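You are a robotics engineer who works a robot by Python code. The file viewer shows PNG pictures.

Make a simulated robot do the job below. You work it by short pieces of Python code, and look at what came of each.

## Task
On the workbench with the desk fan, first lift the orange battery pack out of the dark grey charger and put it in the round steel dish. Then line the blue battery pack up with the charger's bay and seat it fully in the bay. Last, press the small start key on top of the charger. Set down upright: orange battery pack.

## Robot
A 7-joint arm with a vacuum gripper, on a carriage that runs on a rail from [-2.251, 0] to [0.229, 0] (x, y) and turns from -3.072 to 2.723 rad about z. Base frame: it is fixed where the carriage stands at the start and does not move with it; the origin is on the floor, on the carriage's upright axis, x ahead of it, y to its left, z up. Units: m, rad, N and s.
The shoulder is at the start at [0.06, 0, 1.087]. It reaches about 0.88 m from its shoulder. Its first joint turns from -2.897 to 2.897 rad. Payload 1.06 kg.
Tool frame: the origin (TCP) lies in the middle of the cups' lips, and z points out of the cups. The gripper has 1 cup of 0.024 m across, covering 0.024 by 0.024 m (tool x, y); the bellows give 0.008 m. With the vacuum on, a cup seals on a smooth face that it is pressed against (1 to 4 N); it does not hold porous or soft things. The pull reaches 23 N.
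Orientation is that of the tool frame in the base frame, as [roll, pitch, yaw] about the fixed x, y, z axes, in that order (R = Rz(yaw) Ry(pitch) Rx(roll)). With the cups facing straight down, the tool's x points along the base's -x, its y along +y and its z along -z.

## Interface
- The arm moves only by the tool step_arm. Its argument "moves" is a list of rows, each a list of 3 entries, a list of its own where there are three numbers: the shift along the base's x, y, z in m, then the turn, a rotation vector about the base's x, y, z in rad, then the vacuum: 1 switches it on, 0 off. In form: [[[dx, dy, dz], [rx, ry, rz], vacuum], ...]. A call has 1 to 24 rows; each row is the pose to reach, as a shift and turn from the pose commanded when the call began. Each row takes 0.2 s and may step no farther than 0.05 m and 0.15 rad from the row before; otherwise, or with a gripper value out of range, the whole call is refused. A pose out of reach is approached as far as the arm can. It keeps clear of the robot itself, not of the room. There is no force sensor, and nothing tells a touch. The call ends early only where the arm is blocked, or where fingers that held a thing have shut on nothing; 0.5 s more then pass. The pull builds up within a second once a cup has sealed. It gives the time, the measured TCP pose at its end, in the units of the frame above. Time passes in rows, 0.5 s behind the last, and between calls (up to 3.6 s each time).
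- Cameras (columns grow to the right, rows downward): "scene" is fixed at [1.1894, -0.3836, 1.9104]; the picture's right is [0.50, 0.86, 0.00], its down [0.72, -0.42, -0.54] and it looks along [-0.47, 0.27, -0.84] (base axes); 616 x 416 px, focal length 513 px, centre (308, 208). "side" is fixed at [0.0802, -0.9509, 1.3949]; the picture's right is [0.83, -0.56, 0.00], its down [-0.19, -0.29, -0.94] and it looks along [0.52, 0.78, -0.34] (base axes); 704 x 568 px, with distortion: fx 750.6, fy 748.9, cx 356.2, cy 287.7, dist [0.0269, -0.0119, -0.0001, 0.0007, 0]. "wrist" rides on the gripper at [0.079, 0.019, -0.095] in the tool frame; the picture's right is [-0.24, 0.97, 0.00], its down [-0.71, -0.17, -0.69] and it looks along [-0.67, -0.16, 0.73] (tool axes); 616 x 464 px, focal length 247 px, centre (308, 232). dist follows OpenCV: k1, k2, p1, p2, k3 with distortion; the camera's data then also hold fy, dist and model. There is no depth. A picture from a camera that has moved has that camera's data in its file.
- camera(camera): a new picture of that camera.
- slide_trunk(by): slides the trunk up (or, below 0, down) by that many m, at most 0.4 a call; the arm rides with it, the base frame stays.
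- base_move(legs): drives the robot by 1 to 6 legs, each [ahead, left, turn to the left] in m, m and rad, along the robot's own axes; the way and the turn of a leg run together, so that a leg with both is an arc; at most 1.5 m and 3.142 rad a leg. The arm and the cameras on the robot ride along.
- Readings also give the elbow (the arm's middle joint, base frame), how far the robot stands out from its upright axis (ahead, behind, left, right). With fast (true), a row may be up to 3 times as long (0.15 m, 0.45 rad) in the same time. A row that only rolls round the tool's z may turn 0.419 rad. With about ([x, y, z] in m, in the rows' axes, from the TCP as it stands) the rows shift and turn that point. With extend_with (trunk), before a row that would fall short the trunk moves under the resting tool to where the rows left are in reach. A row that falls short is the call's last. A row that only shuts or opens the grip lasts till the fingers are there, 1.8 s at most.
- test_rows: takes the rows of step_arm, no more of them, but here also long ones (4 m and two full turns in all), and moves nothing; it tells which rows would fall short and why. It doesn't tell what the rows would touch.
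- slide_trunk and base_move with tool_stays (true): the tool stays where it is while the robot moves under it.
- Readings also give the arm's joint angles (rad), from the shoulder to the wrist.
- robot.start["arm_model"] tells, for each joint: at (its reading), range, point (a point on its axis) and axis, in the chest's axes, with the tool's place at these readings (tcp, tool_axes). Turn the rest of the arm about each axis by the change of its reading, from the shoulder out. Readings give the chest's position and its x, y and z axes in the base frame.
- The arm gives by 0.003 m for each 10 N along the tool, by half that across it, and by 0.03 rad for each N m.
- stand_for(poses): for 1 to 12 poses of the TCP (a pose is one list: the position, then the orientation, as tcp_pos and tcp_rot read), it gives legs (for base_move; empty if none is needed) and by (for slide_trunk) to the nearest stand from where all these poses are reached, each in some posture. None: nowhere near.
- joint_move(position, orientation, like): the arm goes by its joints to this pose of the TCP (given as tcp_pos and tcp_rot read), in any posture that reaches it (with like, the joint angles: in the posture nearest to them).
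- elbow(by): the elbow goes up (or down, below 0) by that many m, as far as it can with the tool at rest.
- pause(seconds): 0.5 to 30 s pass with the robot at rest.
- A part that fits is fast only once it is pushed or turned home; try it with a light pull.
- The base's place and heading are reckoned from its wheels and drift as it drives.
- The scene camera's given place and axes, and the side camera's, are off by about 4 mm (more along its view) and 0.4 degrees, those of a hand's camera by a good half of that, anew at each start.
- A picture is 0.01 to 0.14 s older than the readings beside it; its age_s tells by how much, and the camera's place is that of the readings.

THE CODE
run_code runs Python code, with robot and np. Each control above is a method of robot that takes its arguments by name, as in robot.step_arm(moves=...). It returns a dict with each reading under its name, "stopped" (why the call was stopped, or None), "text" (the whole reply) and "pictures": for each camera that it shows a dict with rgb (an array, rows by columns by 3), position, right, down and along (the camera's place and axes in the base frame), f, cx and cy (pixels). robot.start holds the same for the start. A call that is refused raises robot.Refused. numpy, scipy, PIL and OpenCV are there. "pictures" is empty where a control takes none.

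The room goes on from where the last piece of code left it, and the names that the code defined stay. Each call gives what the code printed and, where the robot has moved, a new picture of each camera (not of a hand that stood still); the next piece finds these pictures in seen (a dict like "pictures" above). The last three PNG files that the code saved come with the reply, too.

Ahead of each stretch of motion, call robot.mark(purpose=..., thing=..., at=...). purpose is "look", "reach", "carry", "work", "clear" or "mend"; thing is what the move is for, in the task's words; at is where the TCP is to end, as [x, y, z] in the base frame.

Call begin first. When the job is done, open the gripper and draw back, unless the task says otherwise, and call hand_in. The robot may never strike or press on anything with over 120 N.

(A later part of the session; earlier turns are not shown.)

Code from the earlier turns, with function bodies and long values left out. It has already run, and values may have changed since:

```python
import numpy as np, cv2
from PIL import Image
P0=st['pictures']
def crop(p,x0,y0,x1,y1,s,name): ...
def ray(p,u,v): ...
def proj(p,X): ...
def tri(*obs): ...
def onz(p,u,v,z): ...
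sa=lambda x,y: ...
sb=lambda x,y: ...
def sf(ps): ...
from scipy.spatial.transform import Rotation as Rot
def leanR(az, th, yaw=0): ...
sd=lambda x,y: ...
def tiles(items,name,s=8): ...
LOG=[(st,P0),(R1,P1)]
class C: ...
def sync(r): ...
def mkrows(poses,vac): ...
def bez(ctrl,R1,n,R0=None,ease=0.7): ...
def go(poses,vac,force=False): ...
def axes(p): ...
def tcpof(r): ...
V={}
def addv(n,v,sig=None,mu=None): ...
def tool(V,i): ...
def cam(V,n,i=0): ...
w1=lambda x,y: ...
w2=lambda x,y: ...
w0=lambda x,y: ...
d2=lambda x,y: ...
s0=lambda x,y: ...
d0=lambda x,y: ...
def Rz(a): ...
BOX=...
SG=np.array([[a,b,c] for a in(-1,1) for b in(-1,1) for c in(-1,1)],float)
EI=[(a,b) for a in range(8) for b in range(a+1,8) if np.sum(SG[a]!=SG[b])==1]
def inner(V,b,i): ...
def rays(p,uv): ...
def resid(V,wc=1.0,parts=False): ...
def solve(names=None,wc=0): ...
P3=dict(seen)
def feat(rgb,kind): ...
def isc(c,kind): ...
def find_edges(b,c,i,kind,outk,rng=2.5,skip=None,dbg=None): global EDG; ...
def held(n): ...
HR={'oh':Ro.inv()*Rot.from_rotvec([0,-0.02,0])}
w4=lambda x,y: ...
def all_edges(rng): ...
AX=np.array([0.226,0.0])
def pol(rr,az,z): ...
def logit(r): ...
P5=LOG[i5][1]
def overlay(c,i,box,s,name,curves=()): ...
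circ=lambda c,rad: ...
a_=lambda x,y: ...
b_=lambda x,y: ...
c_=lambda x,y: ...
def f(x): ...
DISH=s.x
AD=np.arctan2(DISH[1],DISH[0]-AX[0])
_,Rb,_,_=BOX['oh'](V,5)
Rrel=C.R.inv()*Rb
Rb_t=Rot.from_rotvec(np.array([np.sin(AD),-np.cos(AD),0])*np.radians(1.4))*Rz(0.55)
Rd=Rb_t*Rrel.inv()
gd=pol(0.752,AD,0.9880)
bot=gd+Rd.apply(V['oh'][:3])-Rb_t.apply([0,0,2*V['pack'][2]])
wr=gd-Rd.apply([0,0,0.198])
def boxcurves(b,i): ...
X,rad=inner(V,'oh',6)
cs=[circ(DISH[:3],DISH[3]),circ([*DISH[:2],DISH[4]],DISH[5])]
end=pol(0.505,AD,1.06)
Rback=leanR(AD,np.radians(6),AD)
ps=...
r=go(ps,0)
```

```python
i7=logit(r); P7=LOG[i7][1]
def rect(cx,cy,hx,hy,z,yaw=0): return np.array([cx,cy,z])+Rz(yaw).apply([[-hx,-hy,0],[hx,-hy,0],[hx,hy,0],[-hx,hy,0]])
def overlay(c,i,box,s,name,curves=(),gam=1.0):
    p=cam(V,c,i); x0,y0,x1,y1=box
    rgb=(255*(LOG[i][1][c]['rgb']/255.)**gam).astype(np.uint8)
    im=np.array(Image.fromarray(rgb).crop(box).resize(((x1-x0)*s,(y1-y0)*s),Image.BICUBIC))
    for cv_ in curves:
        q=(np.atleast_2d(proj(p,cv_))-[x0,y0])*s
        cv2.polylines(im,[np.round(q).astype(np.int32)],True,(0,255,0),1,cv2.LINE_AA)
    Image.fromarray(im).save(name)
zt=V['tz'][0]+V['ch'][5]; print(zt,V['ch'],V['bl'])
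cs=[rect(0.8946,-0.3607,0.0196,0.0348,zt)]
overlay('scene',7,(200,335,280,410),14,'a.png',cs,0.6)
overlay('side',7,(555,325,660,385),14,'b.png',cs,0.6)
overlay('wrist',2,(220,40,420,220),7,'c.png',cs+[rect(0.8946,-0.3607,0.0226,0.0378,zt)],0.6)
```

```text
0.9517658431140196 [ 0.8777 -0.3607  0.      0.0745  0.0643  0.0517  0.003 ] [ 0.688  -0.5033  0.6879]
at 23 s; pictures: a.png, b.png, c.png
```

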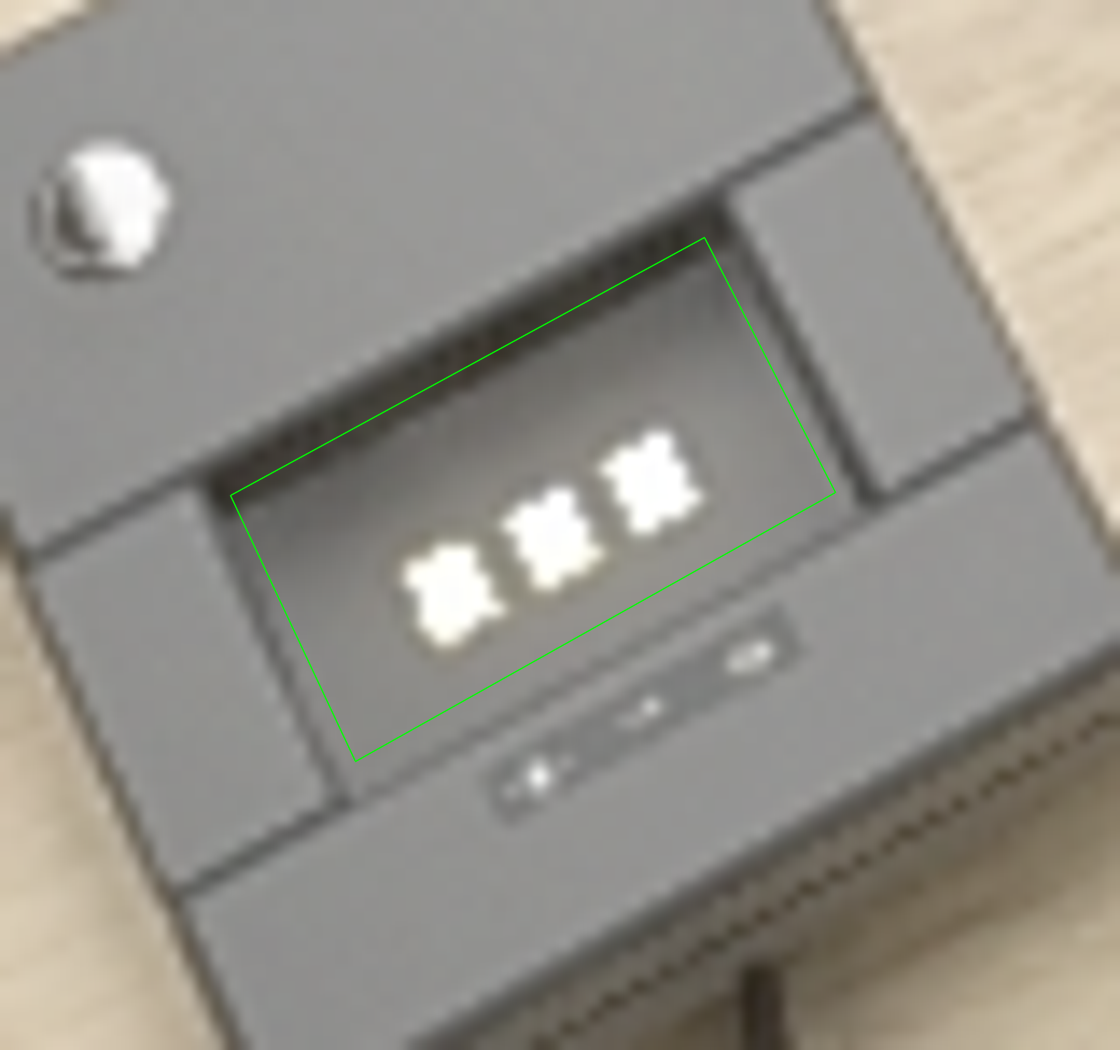

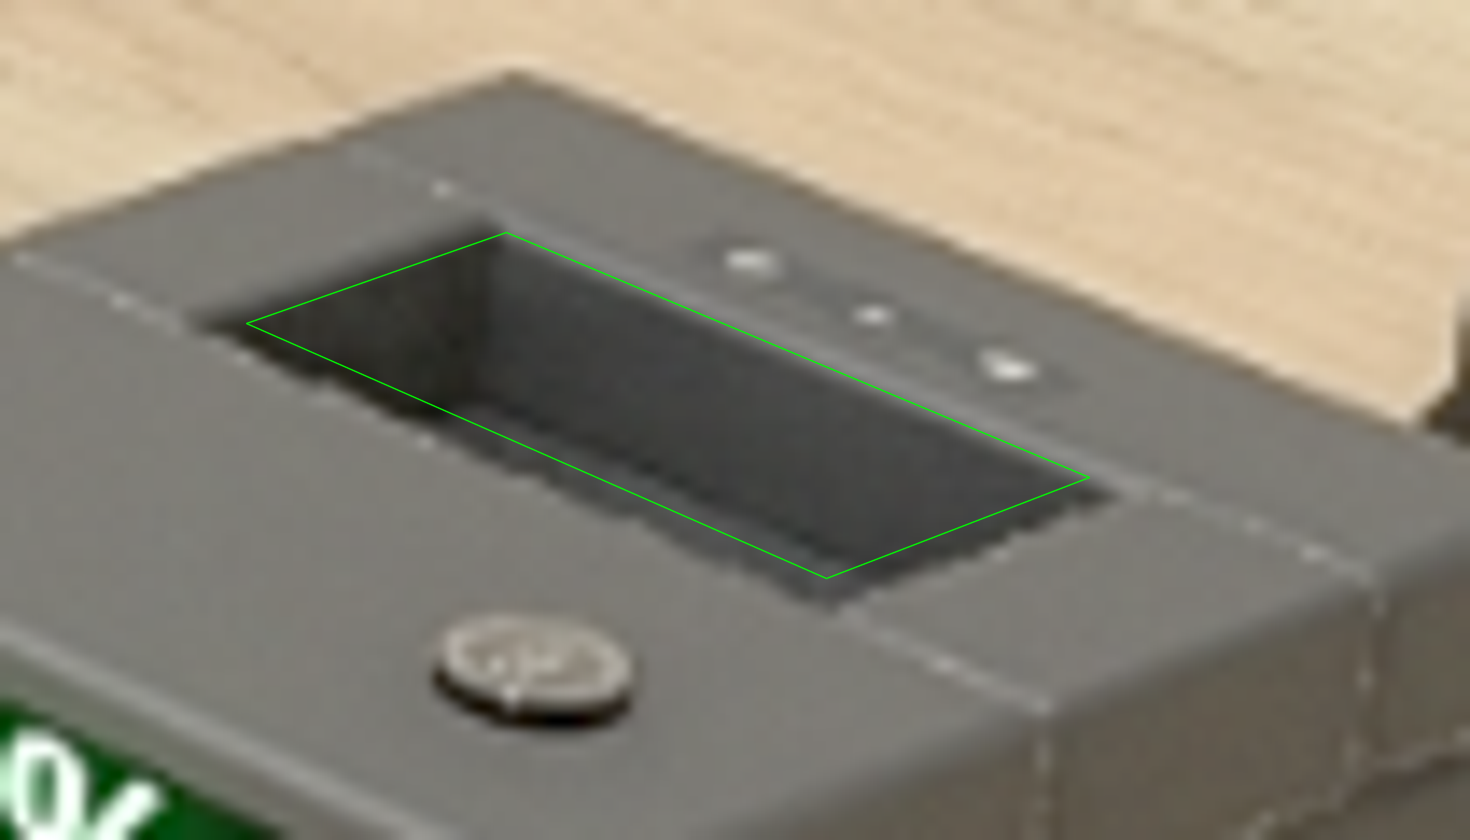

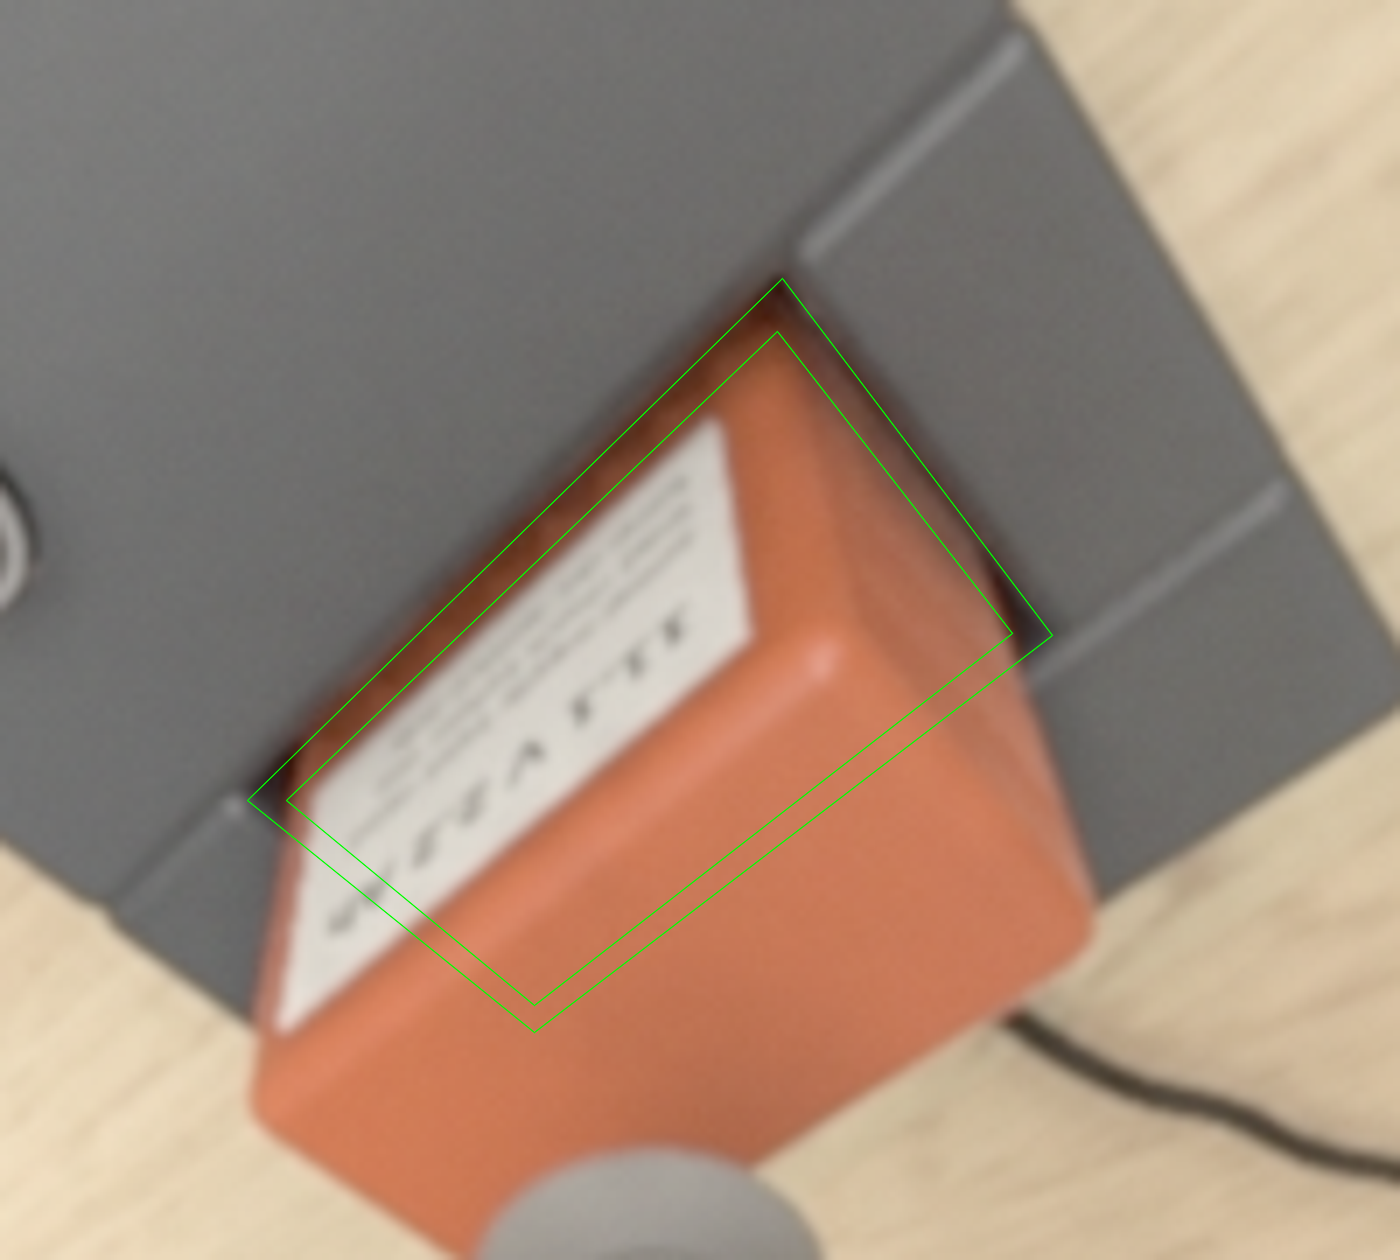

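```python
BAY=np.array([0.8944,-0.3607])
AB=np.arctan2(BAY[1],BAY[0]-AX[0])
Ri=leanR(AB,np.radians(6),-0.5)
Rp=Rz(V['bl'][2])*Ri
OFF=np.array([-0.001,0.004,0])
gb=np.r_[V['bl'][:2],V['tz'][0]+2*V['pack'][2]]+Rz(V['bl'][2]).apply(OFF)
robot.mark(purpose="reach",thing="blue battery pack",at=list(gb))
r=robot.base_move(legs=[[0,0,float(AB-0.28)]]); print(r['text'])
if not r['stopped']:
    sync(r)
    pre=gb+[0,0,0.028]
    r=go(bez([C.p,[0.685,-0.48,1.06],pre],Rp,9),0)
```

```text
clock: 25.1
tcp_pos: [0.6722, -0.2387, 1.0622]
tcp_rot: [3.141, 0.11, 2.651]
joint angles: [-0.543, 0.438, -0.628, 1.991, 0.396, 0.714, -0.325]
elbow: [0.4485, -0.043, 1.4694]
trunk travel left (down, up): [-0.59, 0.0]
robot x, y, heading: [0.2219, 0.0018, -0.493]
stands out: [0.542, 2.418, 0.219, 1.39]
chest position: [0.2256, 0.0, 1.1821]
chest axes: [[0.8785, -0.4778, 0.0], [0.4778, 0.8785, -0.0001], [0.0, 0.0001, 1.0]]
clock: 27.3
tcp_pos: [0.6825, -0.503, 1.0005]
tcp_rot: [3.141, 0.107, -2.95]
joint angles: [0.199, 0.995, -0.361, 1.131, 0.461, 1.042, -1.319]
elbow: [0.4975, -0.2282, 1.3316]
joints allow a turn about the tool's z of: [4.538, -2.269]
trunk travel left (down, up): [-0.59, 0.0]
robot x, y, heading: [0.2219, 0.0018, -0.495]
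stands out: [0.686, 2.418, 0.219, 1.391]
chest position: [0.2257, -0.0001, 1.182]
chest axes: [[0.8783, -0.4781, -0.0001], [0.4781, 0.8783, 0.0], [0.0001, 0.0, 1.0]]
cmd [ 0.6847 -0.5008  1.0024] err [-0.0022 -0.0022 -0.0019] [ 0.0005 -0.0022  0.0038]
at 27 s; pictures: scene, wrist, side
```

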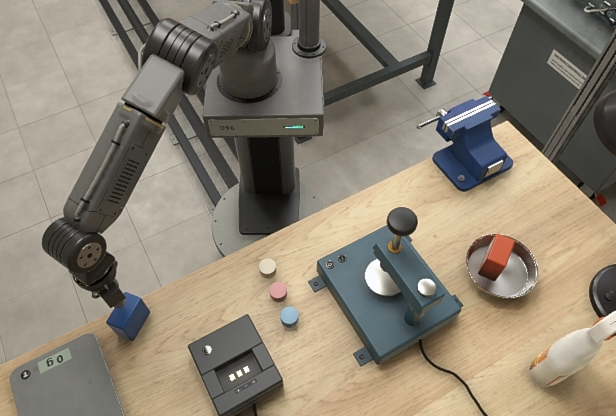

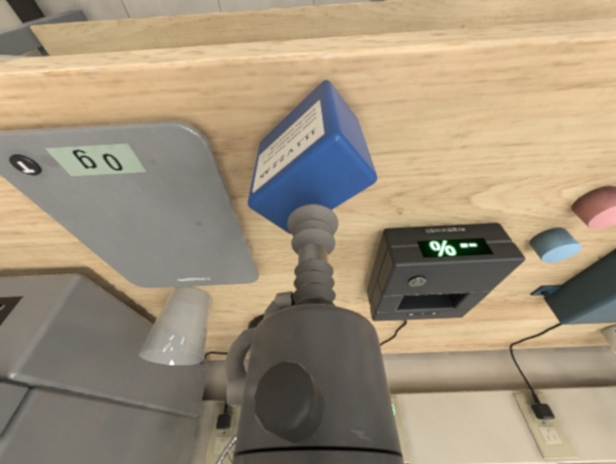

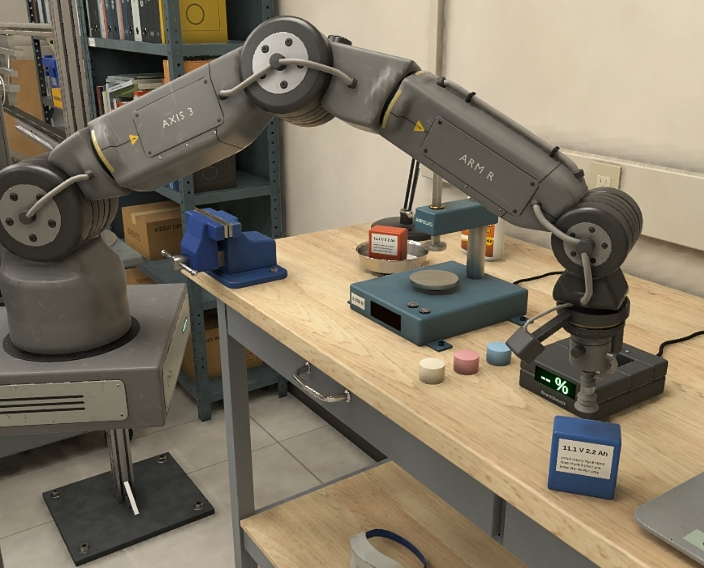

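```python
i8=logit(r)
for rng in [3,2]:
    find_edges('bl','wrist',8,'b','k',rng); find_edges('ch','wrist',8,'d','w',rng,skip=lambda a,b:a[2]<0 and b[2]<0)
    sdv=solve()
for n in ['scene','side','wrist','t8','bl','or','ch','pack','tz','p_key']: print(n,V[n],sdv[n])
print(tool(V,8)[0])
for k,v in resid(V,0,True).items():
    if isinstance(k,tuple) and k[2]==8: print(k,len(v),round(v.mean()*0.3/np.sqrt(2/len(v)),2))
t,R=tool(V,8)
lip=lambda t,R:t+R.apply(circ([0,0,0],0.012))
overlay('side',8,(535,385,635,510),9,'a.png',boxcurves('bl',8)+[lip(t,R)])
overlay('wrist',8,(230,70,400,250),6,'b.png',boxcurves('bl',8)+[lip(t,R)])
```

```text
scene [-0.0002 -0.0004 -0.      0.0017 -0.0014 -0.0076] [0.0018 0.0021 0.0013 0.0019 0.0017 0.0011]
side [ 0.0021 -0.0027  0.0026 -0.0018  0.0044  0.0037] [0.001  0.0009 0.001  0.0009 0.001  0.0011]
wrist [-0.0021 -0.0024  0.005  -0.004  -0.0029  0.0032] [0.0003 0.0003 0.0005 0.0012 0.0011 0.0012]
t8 [ 0.0004  0.0002  0.0003 -0.001   0.0007  0.0006] [0.0005 0.0004 0.0004 0.0012 0.0011 0.0011]
bl [ 0.6876 -0.5035  0.6849] [0.0005 0.0005 0.0058]
or [ 0.8944 -0.3609  1.0051 -0.0065] [0.0006 0.0004 0.0006 0.0081]
ch [ 0.8775 -0.3608 -0.      0.0745  0.0643  0.0517  0.0034] [0.0006 0.0004 0.0019 0.0002 0.0002 0.0004 0.0006]
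pack [0.0196 0.0348 0.0371 0.0035] [0.0001 0.0001 0.0002 0.0005]
tz [0.9001] [0.0006]
p_key [ 0.8326 -0.3955  0.9551] [0.0005 0.0005 0.0006]
[ 0.6829 -0.5028  1.0008]
('bl', 'wrist', 8, np.int32(5), np.int32(1)) 22 -0.1
('bl', 'wrist', 8, np.int32(1), np.int32(0)) 3 0.06
('bl', 'wrist', 8, np.int32(7), np.int32(5)) 12 -0.02
('ch', 'wrist', 8, np.int32(2), np.int32(3)) 19 -0.21
('ch', 'wrist', 8, np.int32(3), np.int32(7)) 25 0.29
('ch', 'wrist', 8, np.int32(7), np.int32(5)) 24 -0.14
at 27 s; pictures: a.png, b.png
```

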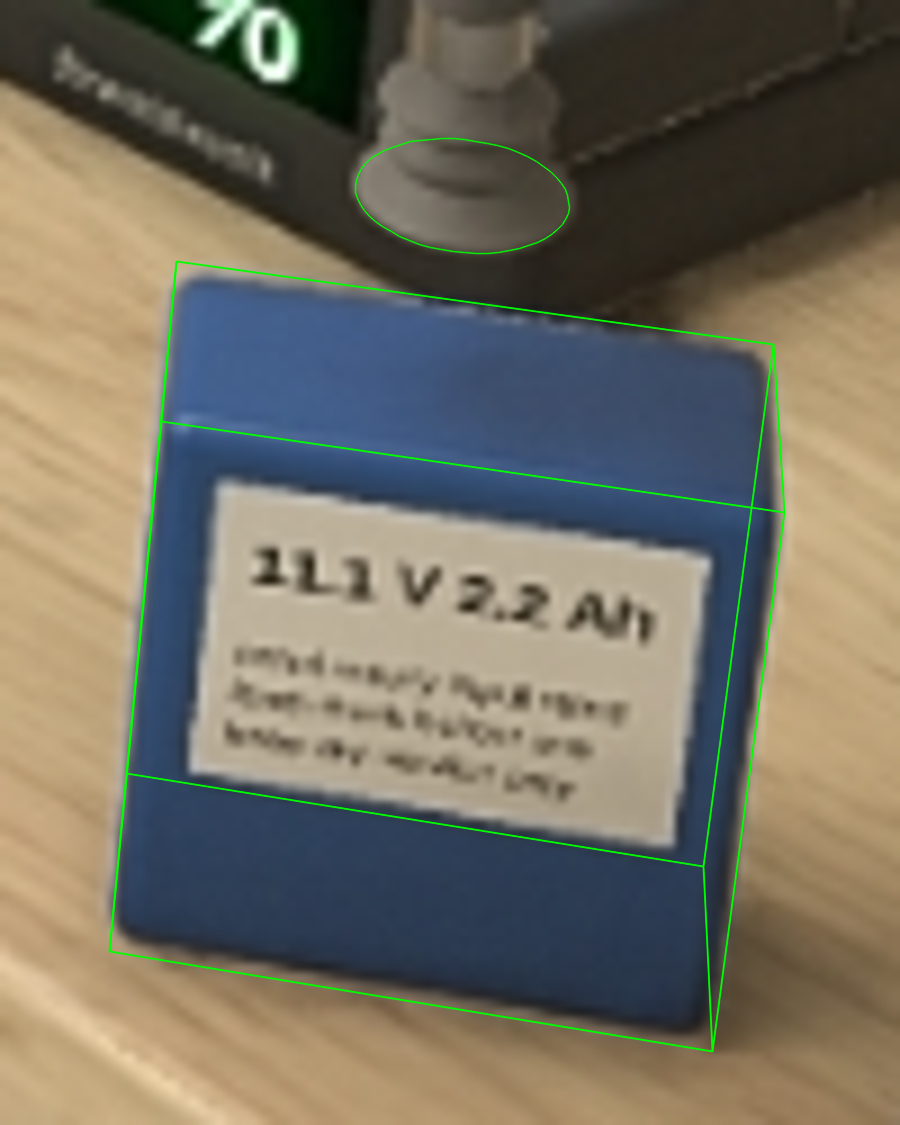

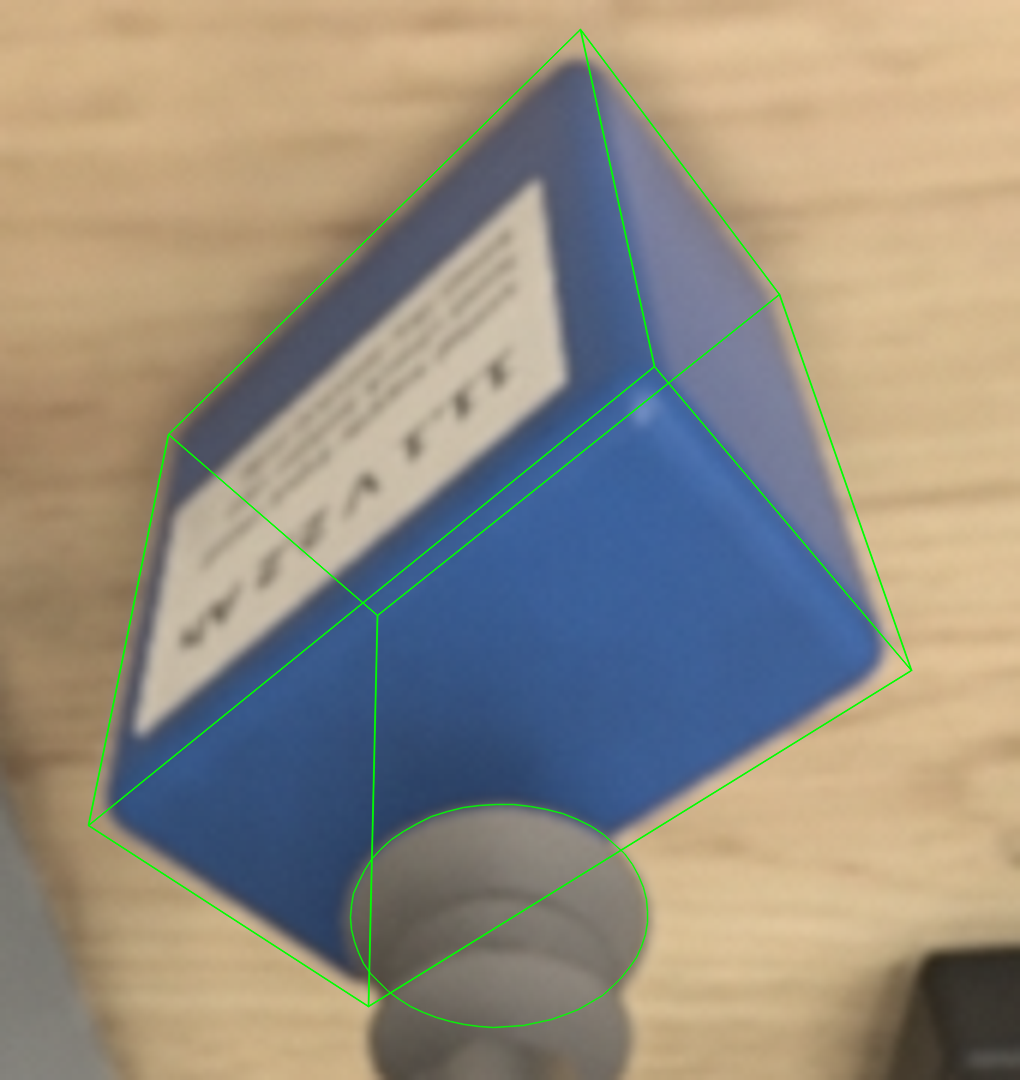

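```python
C.p,C.R=tool(V,8)
Rp=Rz(V['bl'][2])*Ri
OFF=np.array([-0.0005,0.004,0])
gb=np.r_[V['bl'][:2],V['tz'][0]+2*V['pack'][2]-0.0012]+Rz(V['bl'][2]).apply(OFF)
robot.mark(purpose="reach",thing="blue battery pack",at=list(gb))
r=go([(gb+[0,0,h],Rp) for h in (0.02,0.011,0.005,0.002,0)],[0,0,1,1,1])
```

```text
clock: 28.6
tcp_pos: [0.6855, -0.4998, 0.9755]
tcp_rot: [-3.136, 0.105, -2.956]
joint angles: [0.197, 1.035, -0.349, 1.134, 0.466, 0.995, -1.311]
elbow: [0.4996, -0.2285, 1.3227]
joints allow a turn about the tool's z of: [4.538, -2.269]
trunk travel left (down, up): [-0.59, 0.0]
robot x, y, heading: [0.2219, 0.0018, -0.495]
stands out: [0.687, 2.418, 0.218, 1.391]
chest position: [0.2255, 0.0001, 1.1821]
chest axes: [[0.8783, -0.4781, 0.0001], [0.4781, 0.8783, -0.0001], [-0.0001, 0.0001, 1.0]]
cmd [ 0.6847 -0.5007  0.9731] err [0.0008 0.0009 0.0024] [-0.0059 -0.0014  0.0001]
at 29 s; pictures: scene, wrist, side
```

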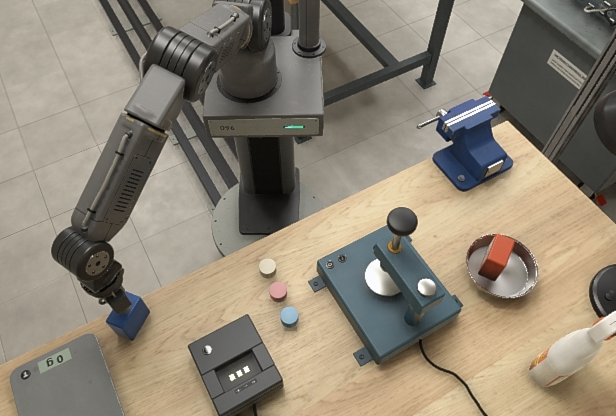

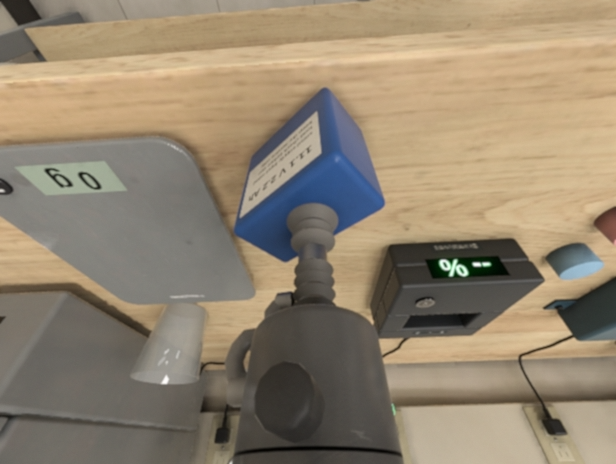

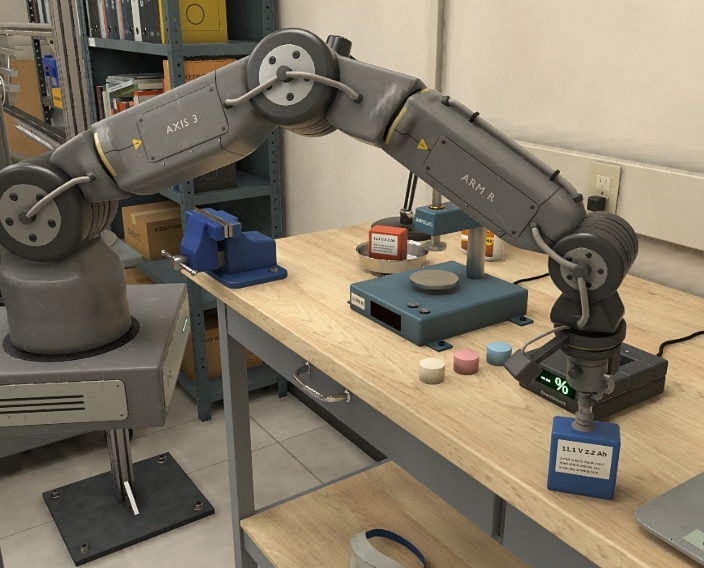

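```python
i9=logit(r)
hov=np.array([0.8925,-0.356,1.038])
robot.mark(purpose="carry",thing="blue battery pack",at=[0.894,-0.357,1.006])
ps=[(gb+[0,0,h],Rp) for h in (0.004,0.012)]+bez([gb+[0,0,0.012],[0.685,-0.5,1.08],[0.72,-0.47,1.07],[0.875,-0.362,1.07],hov],Ri,13,R0=Rp,ease=0.6)
for p,_ in ps: print(p)
r=go(ps,1)
```

```text
[ 0.6847 -0.5007  0.9771]
[ 0.6847 -0.5007  0.9851]
[ 0.685  -0.5004  0.9977]
[ 0.6869 -0.4987  1.0156]
[ 0.6938 -0.4932  1.0364]
[ 0.7096 -0.4811  1.0531]
[ 0.7316 -0.4648  1.0616]
[ 0.756  -0.4472  1.065 ]
[ 0.7811 -0.4293  1.0655]
[ 0.8059 -0.412   1.0641]
[ 0.8295 -0.3958  1.0614]
[ 0.851  -0.3813  1.0575]
[ 0.8696 -0.3692  1.0524]
[ 0.884  -0.3604  1.046 ]
[ 0.8925 -0.356   1.038 ]
clock: 32.1
tcp_pos: [0.8942, -0.355, 1.0366]
tcp_rot: [-3.141, 0.108, 2.638]
joint angles: [-0.133, 1.272, -0.503, 0.49, 0.492, 1.326, -0.094]
elbow: [0.5761, -0.161, 1.2495]
joints allow a turn about the tool's z of: [3.142, -2.967]
trunk travel left (down, up): [-0.59, 0.0]
robot x, y, heading: [0.2219, 0.0019, -0.495]
stands out: [0.791, 2.418, 0.219, 1.391]
chest position: [0.2256, -0.0002, 1.1824]
chest axes: [[0.8783, -0.478, -0.0003], [0.478, 0.8783, 0.0001], [0.0002, -0.0002, 1.0]]
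cmd [ 0.8925 -0.356   1.038 ] err [ 0.0017  0.001  -0.0014] [-0.0026 -0.0023 -0.0037]
at 32 s; pictures: scene, wrist, side
```

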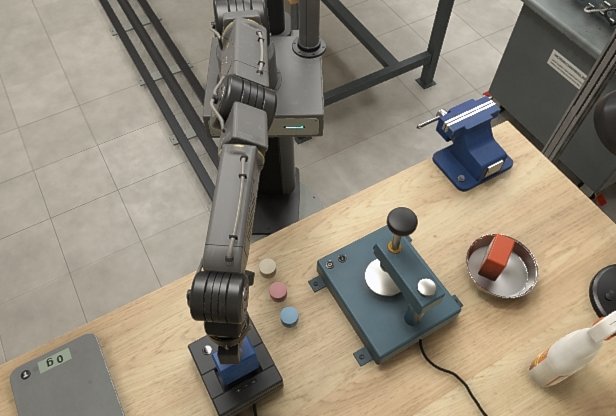

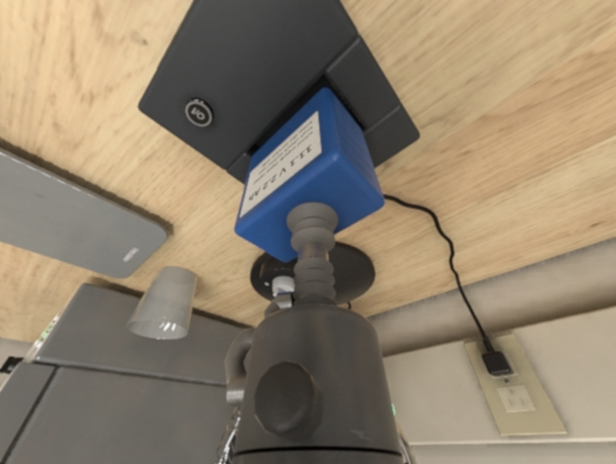

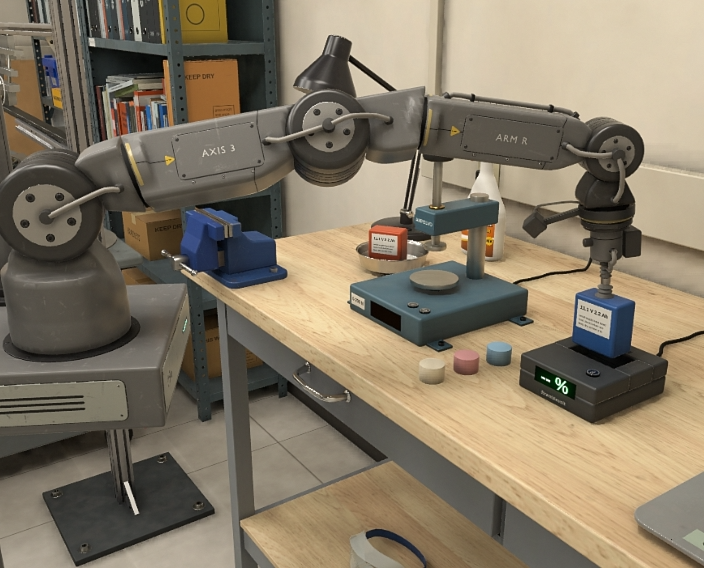

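```python
i10=logit(r)
HR['bh']=Ri.inv(); addv('bh',np.r_[Ri.inv().apply([0.0005,-0.004,-0.0012]),0,0,0]); BOX['bh']=held('bh')
for rng in [3,2,2]:
    for c in ['scene','side','wrist']: find_edges('bh',c,10,'b','wd' if c!='scene' else 'd',rng)
    find_edges('ch','wrist',10,'d','w',rng,skip=lambda a,b:a[2]<0 and b[2]<0)
    sdv=solve(['t10','bh'])
print(V['t10'],V['bh'],sdv)
for k,v in resid(V,0,True).items():
    if isinstance(k,tuple) and k[2]==10: print(k,len(v),round(v.mean()*0.3/np.sqrt(2/len(v)),2))
c0,Rb,h,_=BOX['bh'](V,10); print('bottom',c0-Rb.apply([0,0,h[2]]),'top',c0+Rb.apply([0,0,h[2]]),Rb.as_rotvec(),tool(V,10)[0])
cs=boxcurves('bh',10)+[rect(*BAY,0.0224,0.0376,zt)]
overlay('side',10,(555,275,660,385),9,'a.png',cs,0.7)
overlay('wrist',10,(210,50,410,280),5,'b.png',cs,0.7)
overlay('scene',10,(195,325,285,410),11,'c.png',cs,0.7)
```

```text
[-0.001  -0.0005 -0.0001 -0.0003  0.0005 -0.0004] [ 0.0013 -0.0034  0.0013 -0.0073 -0.0185  0.0056] {'t10': array([0.0002, 0.0002, 0.0002, 0.0011, 0.0012, 0.0011]), 'bh': array([0.0003, 0.0002, 0.0002, 0.0044, 0.0043, 0.0046])}
('bh', 'scene', 10, np.int32(7), np.int32(6)) 5 0.47
('bh', 'scene', 10, np.int32(6), np.int32(4)) 17 0.42
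('bh', 'scene', 10, np.int32(4), np.int32(0)) 5 0.09
('bh', 'side', 10, np.int32(0), np.int32(2)) 20 -0.19
('bh', 'side', 10, np.int32(2), np.int32(3)) 22 0.05
('bh', 'side', 10, np.int32(3), np.int32(7)) 8 -0.07
('bh', 'side', 10, np.int32(7), np.int32(5)) 9 0.02
('bh', 'side', 10, np.int32(5), np.int32(4)) 22 -0.06
('bh', 'side', 10, np.int32(4), np.int32(0)) 8 0.25
('bh', 'wrist', 10, np.int32(5), np.int32(1)) 23 0.11
('bh', 'wrist', 10, np.int32(1), np.int32(0)) 5 0.16
('bh', 'wrist', 10, np.int32(0), np.int32(2)) 25 0.06
('bh', 'wrist', 10, np.int32(2), np.int32(6)) 25 0.13
('bh', 'wrist', 10, np.int32(6), np.int32(7)) 17 -0.01
('bh', 'wrist', 10, np.int32(7), np.int32(5)) 12 0.05
('ch', 'wrist', 10, np.int32(1), np.int32(3)) 14 -0.22
('ch', 'wrist', 10, np.int32(6), np.int32(7)) 15 0.03
('ch', 'wrist', 10, np.int32(7), np.int32(5)) 7 -0.05
('ch', 'wrist', 10, np.int32(5), np.int32(1)) 15 -0.03
bottom [ 0.8922 -0.3583  0.9609] top [ 0.8906 -0.358   1.0351] [-0.0049 -0.0219 -0.0089] [ 0.8932 -0.3555  1.0365]
at 32 s; pictures: a.png, b.png, c.png
```

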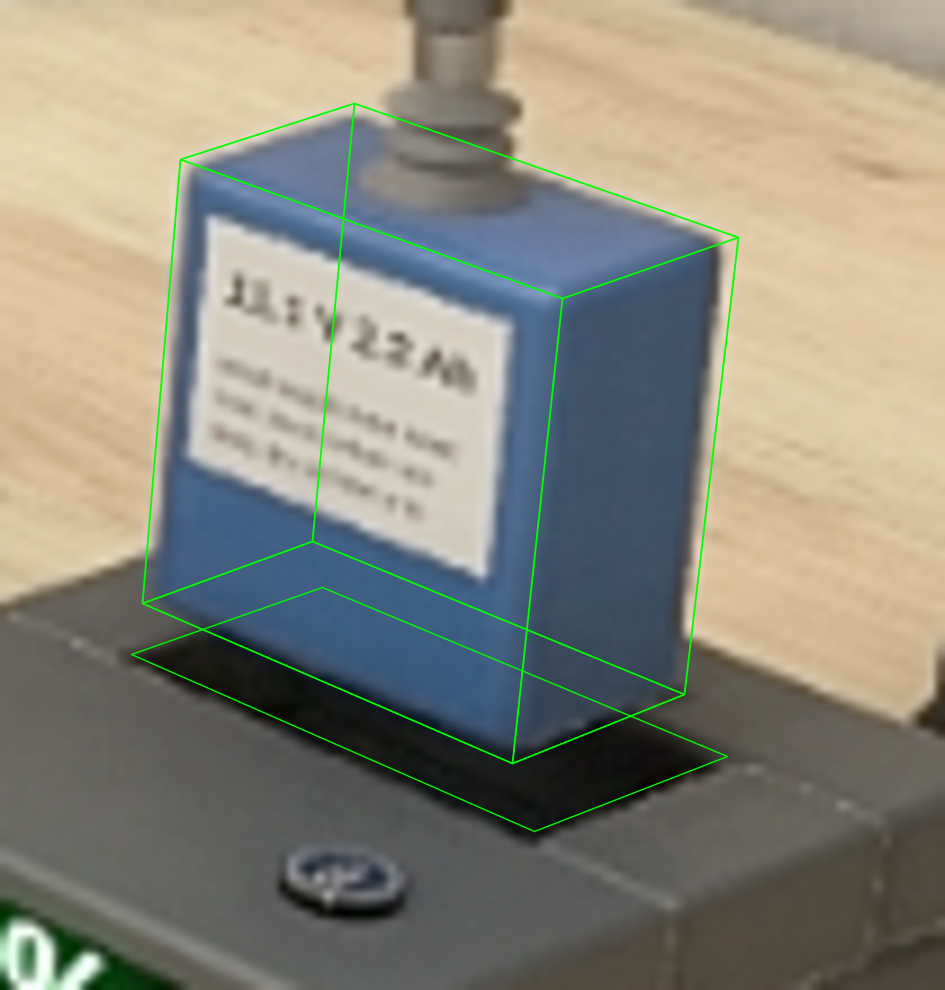

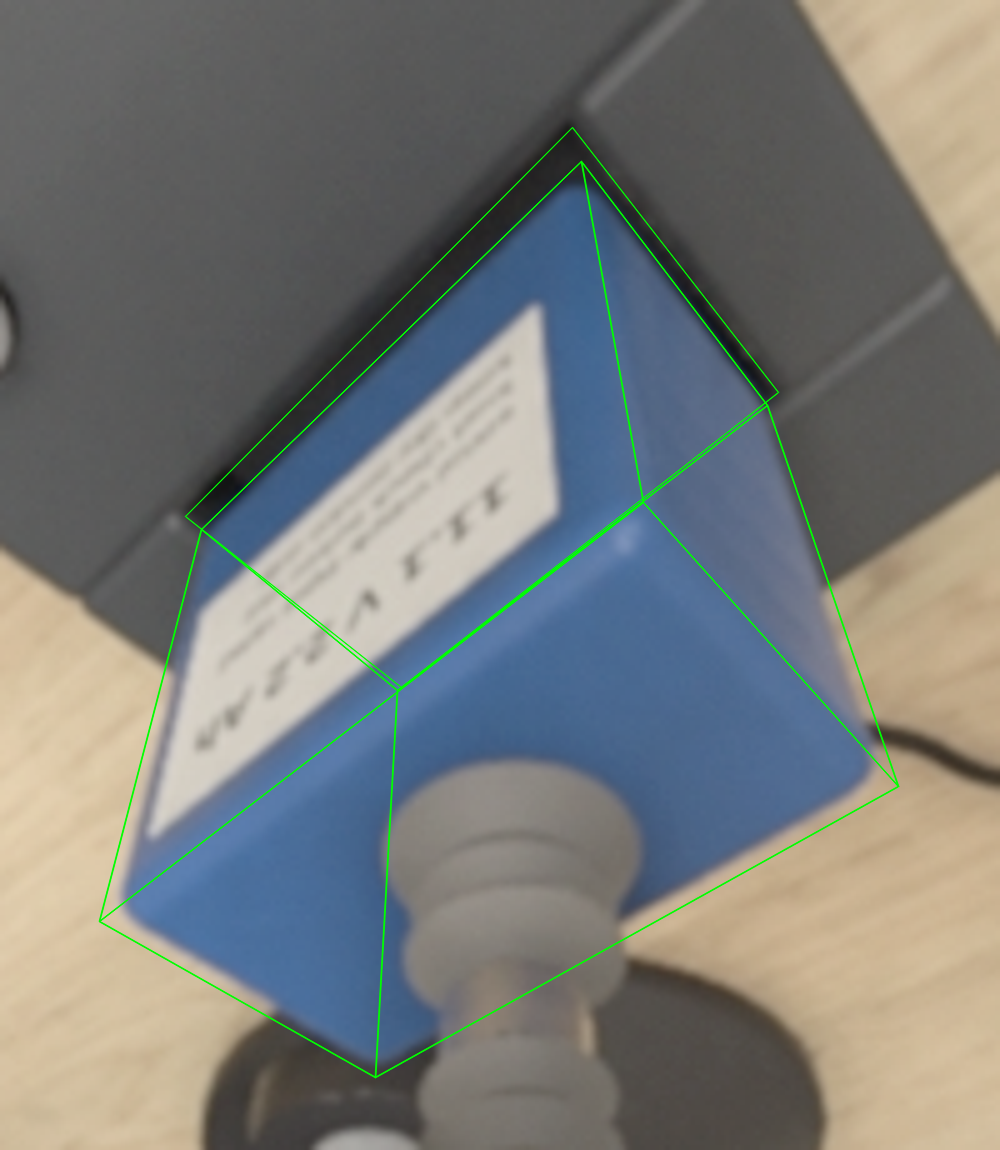

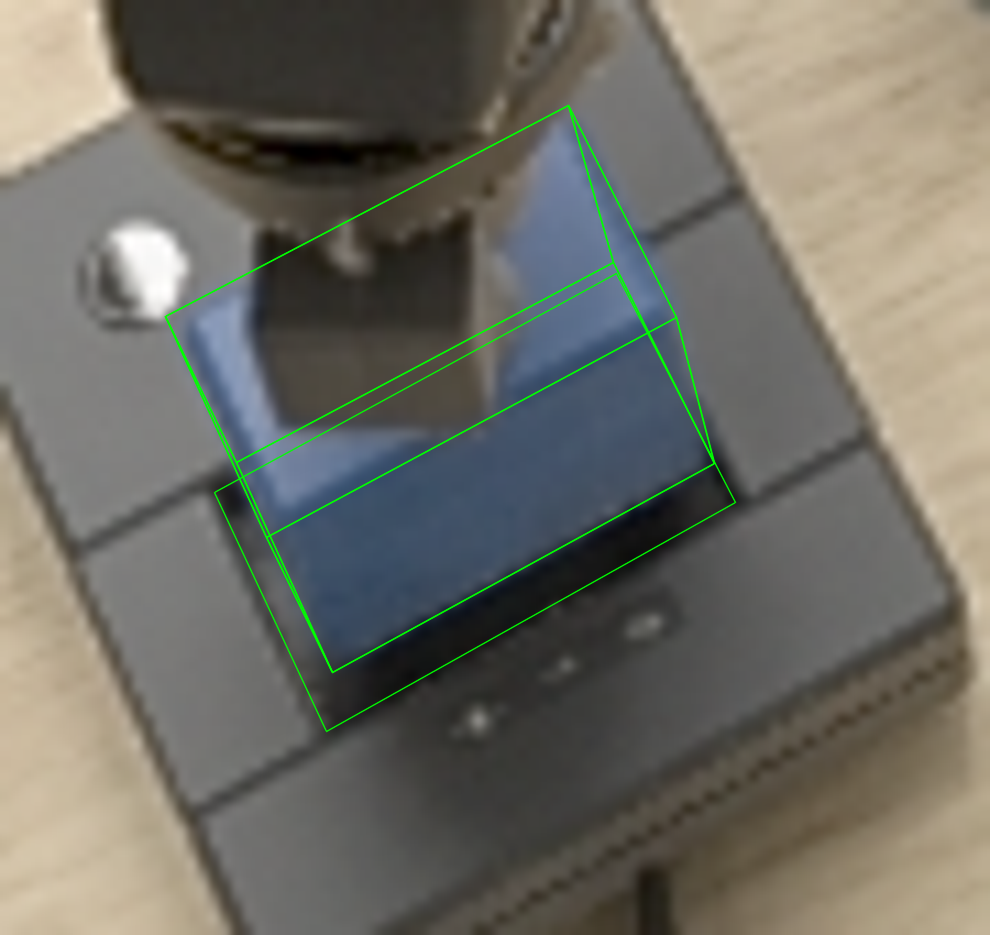

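```python
t,R=tool(V,10); C.p=t; C.R=R
Rins=Rz(0.008)*R
xy=t[:2]+[0.0021,-0.0024]
robot.mark(purpose="work",thing="blue battery pack",at=[xy[0],xy[1],1.006])
ps=[(np.r_[t[:2]*0.3+xy*0.7,1.034],Rins)]+[(np.r_[xy,z],Rins) for z in (1.030,1.025,1.019,1.013,1.008,1.005,1.0025)]
r=go(ps,1)
```

```text
clock: 34.1
tcp_pos: [0.8967, -0.3568, 1.0066]
tcp_rot: [3.141, 0.108, 2.646]
joint angles: [-0.113, 1.344, -0.489, 0.433, 0.492, 1.307, -0.094]
elbow: [0.5775, -0.1643, 1.2246]
joints allow a turn about the tool's z of: [3.142, -2.967]
trunk travel left (down, up): [-0.59, 0.0]
robot x, y, heading: [0.2219, 0.0019, -0.495]
stands out: [0.795, 2.418, 0.219, 1.391]
chest position: [0.2252, 0.0001, 1.1825]
chest axes: [[0.8783, -0.4781, 0.0002], [0.4781, 0.8783, 0.0001], [-0.0002, 0.0001, 1.0]]
cmd [ 0.8953 -0.3579  1.0025] err [0.0014 0.0011 0.0041] [ 0.0014 -0.0011  0.0005]
at 34 s; pictures: scene, wrist, side
```

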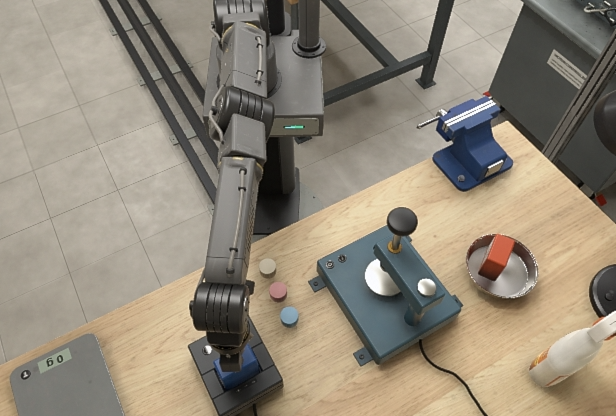

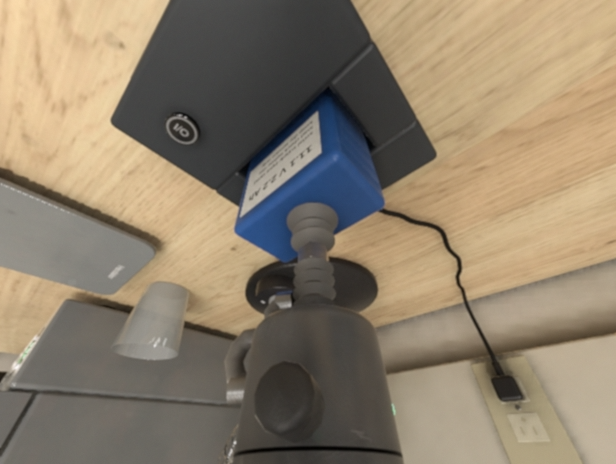

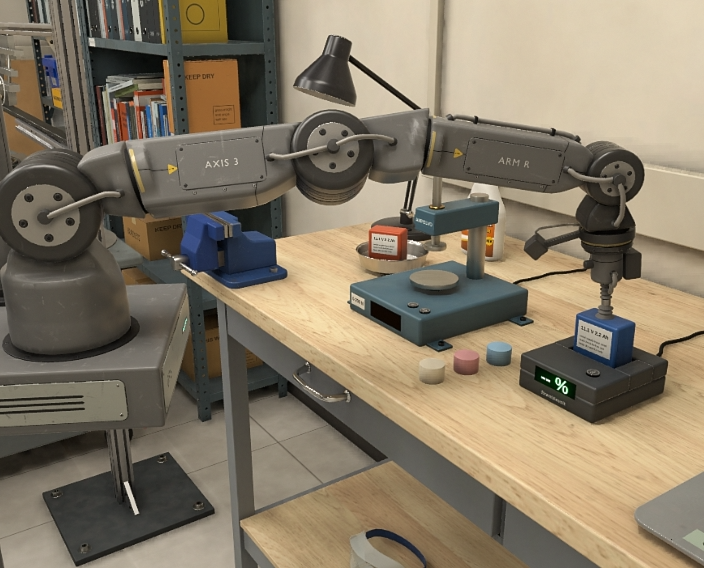

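```python
i11=logit(r)
HR['b2']=Ri.inv(); addv('b2',V['bh']); BOX['b2']=held('b2')
nb=lambda a,b:a[2]<0 and b[2]<0
for rng in [3,2,2]:
    for c in ['side','wrist']: find_edges('b2',c,11,'b','wd',rng,skip=nb)
    find_edges('ch','wrist',11,'d','w',rng,skip=nb)
    sdv=solve(['t11','b2'])
c0,Rb,h,_=BOX['b2'](V,11); print('bottom',c0-Rb.apply([0,0,h[2]]),'top',c0+Rb.apply([0,0,h[2]]),Rb.as_rotvec(),tool(V,11)[0],V['or'])
tiles([(P0['side'],560,290,650,385),(LOG[11][1]['side'],560,290,650,385)],'a.png',9)
tiles([(P3['wrist'],210,60,410,280),(LOG[11][1]['wrist'],210,60,410,280)],'b.png',4)
```

```text
bottom [ 0.8948 -0.3606  0.9311] top [ 0.8934 -0.3603  1.0053] [-0.0038 -0.0185 -0.0013] [ 0.8958 -0.358   1.0067] [ 0.8944 -0.3609  1.0051 -0.0065]
at 34 s; pictures: a.png, b.png
```

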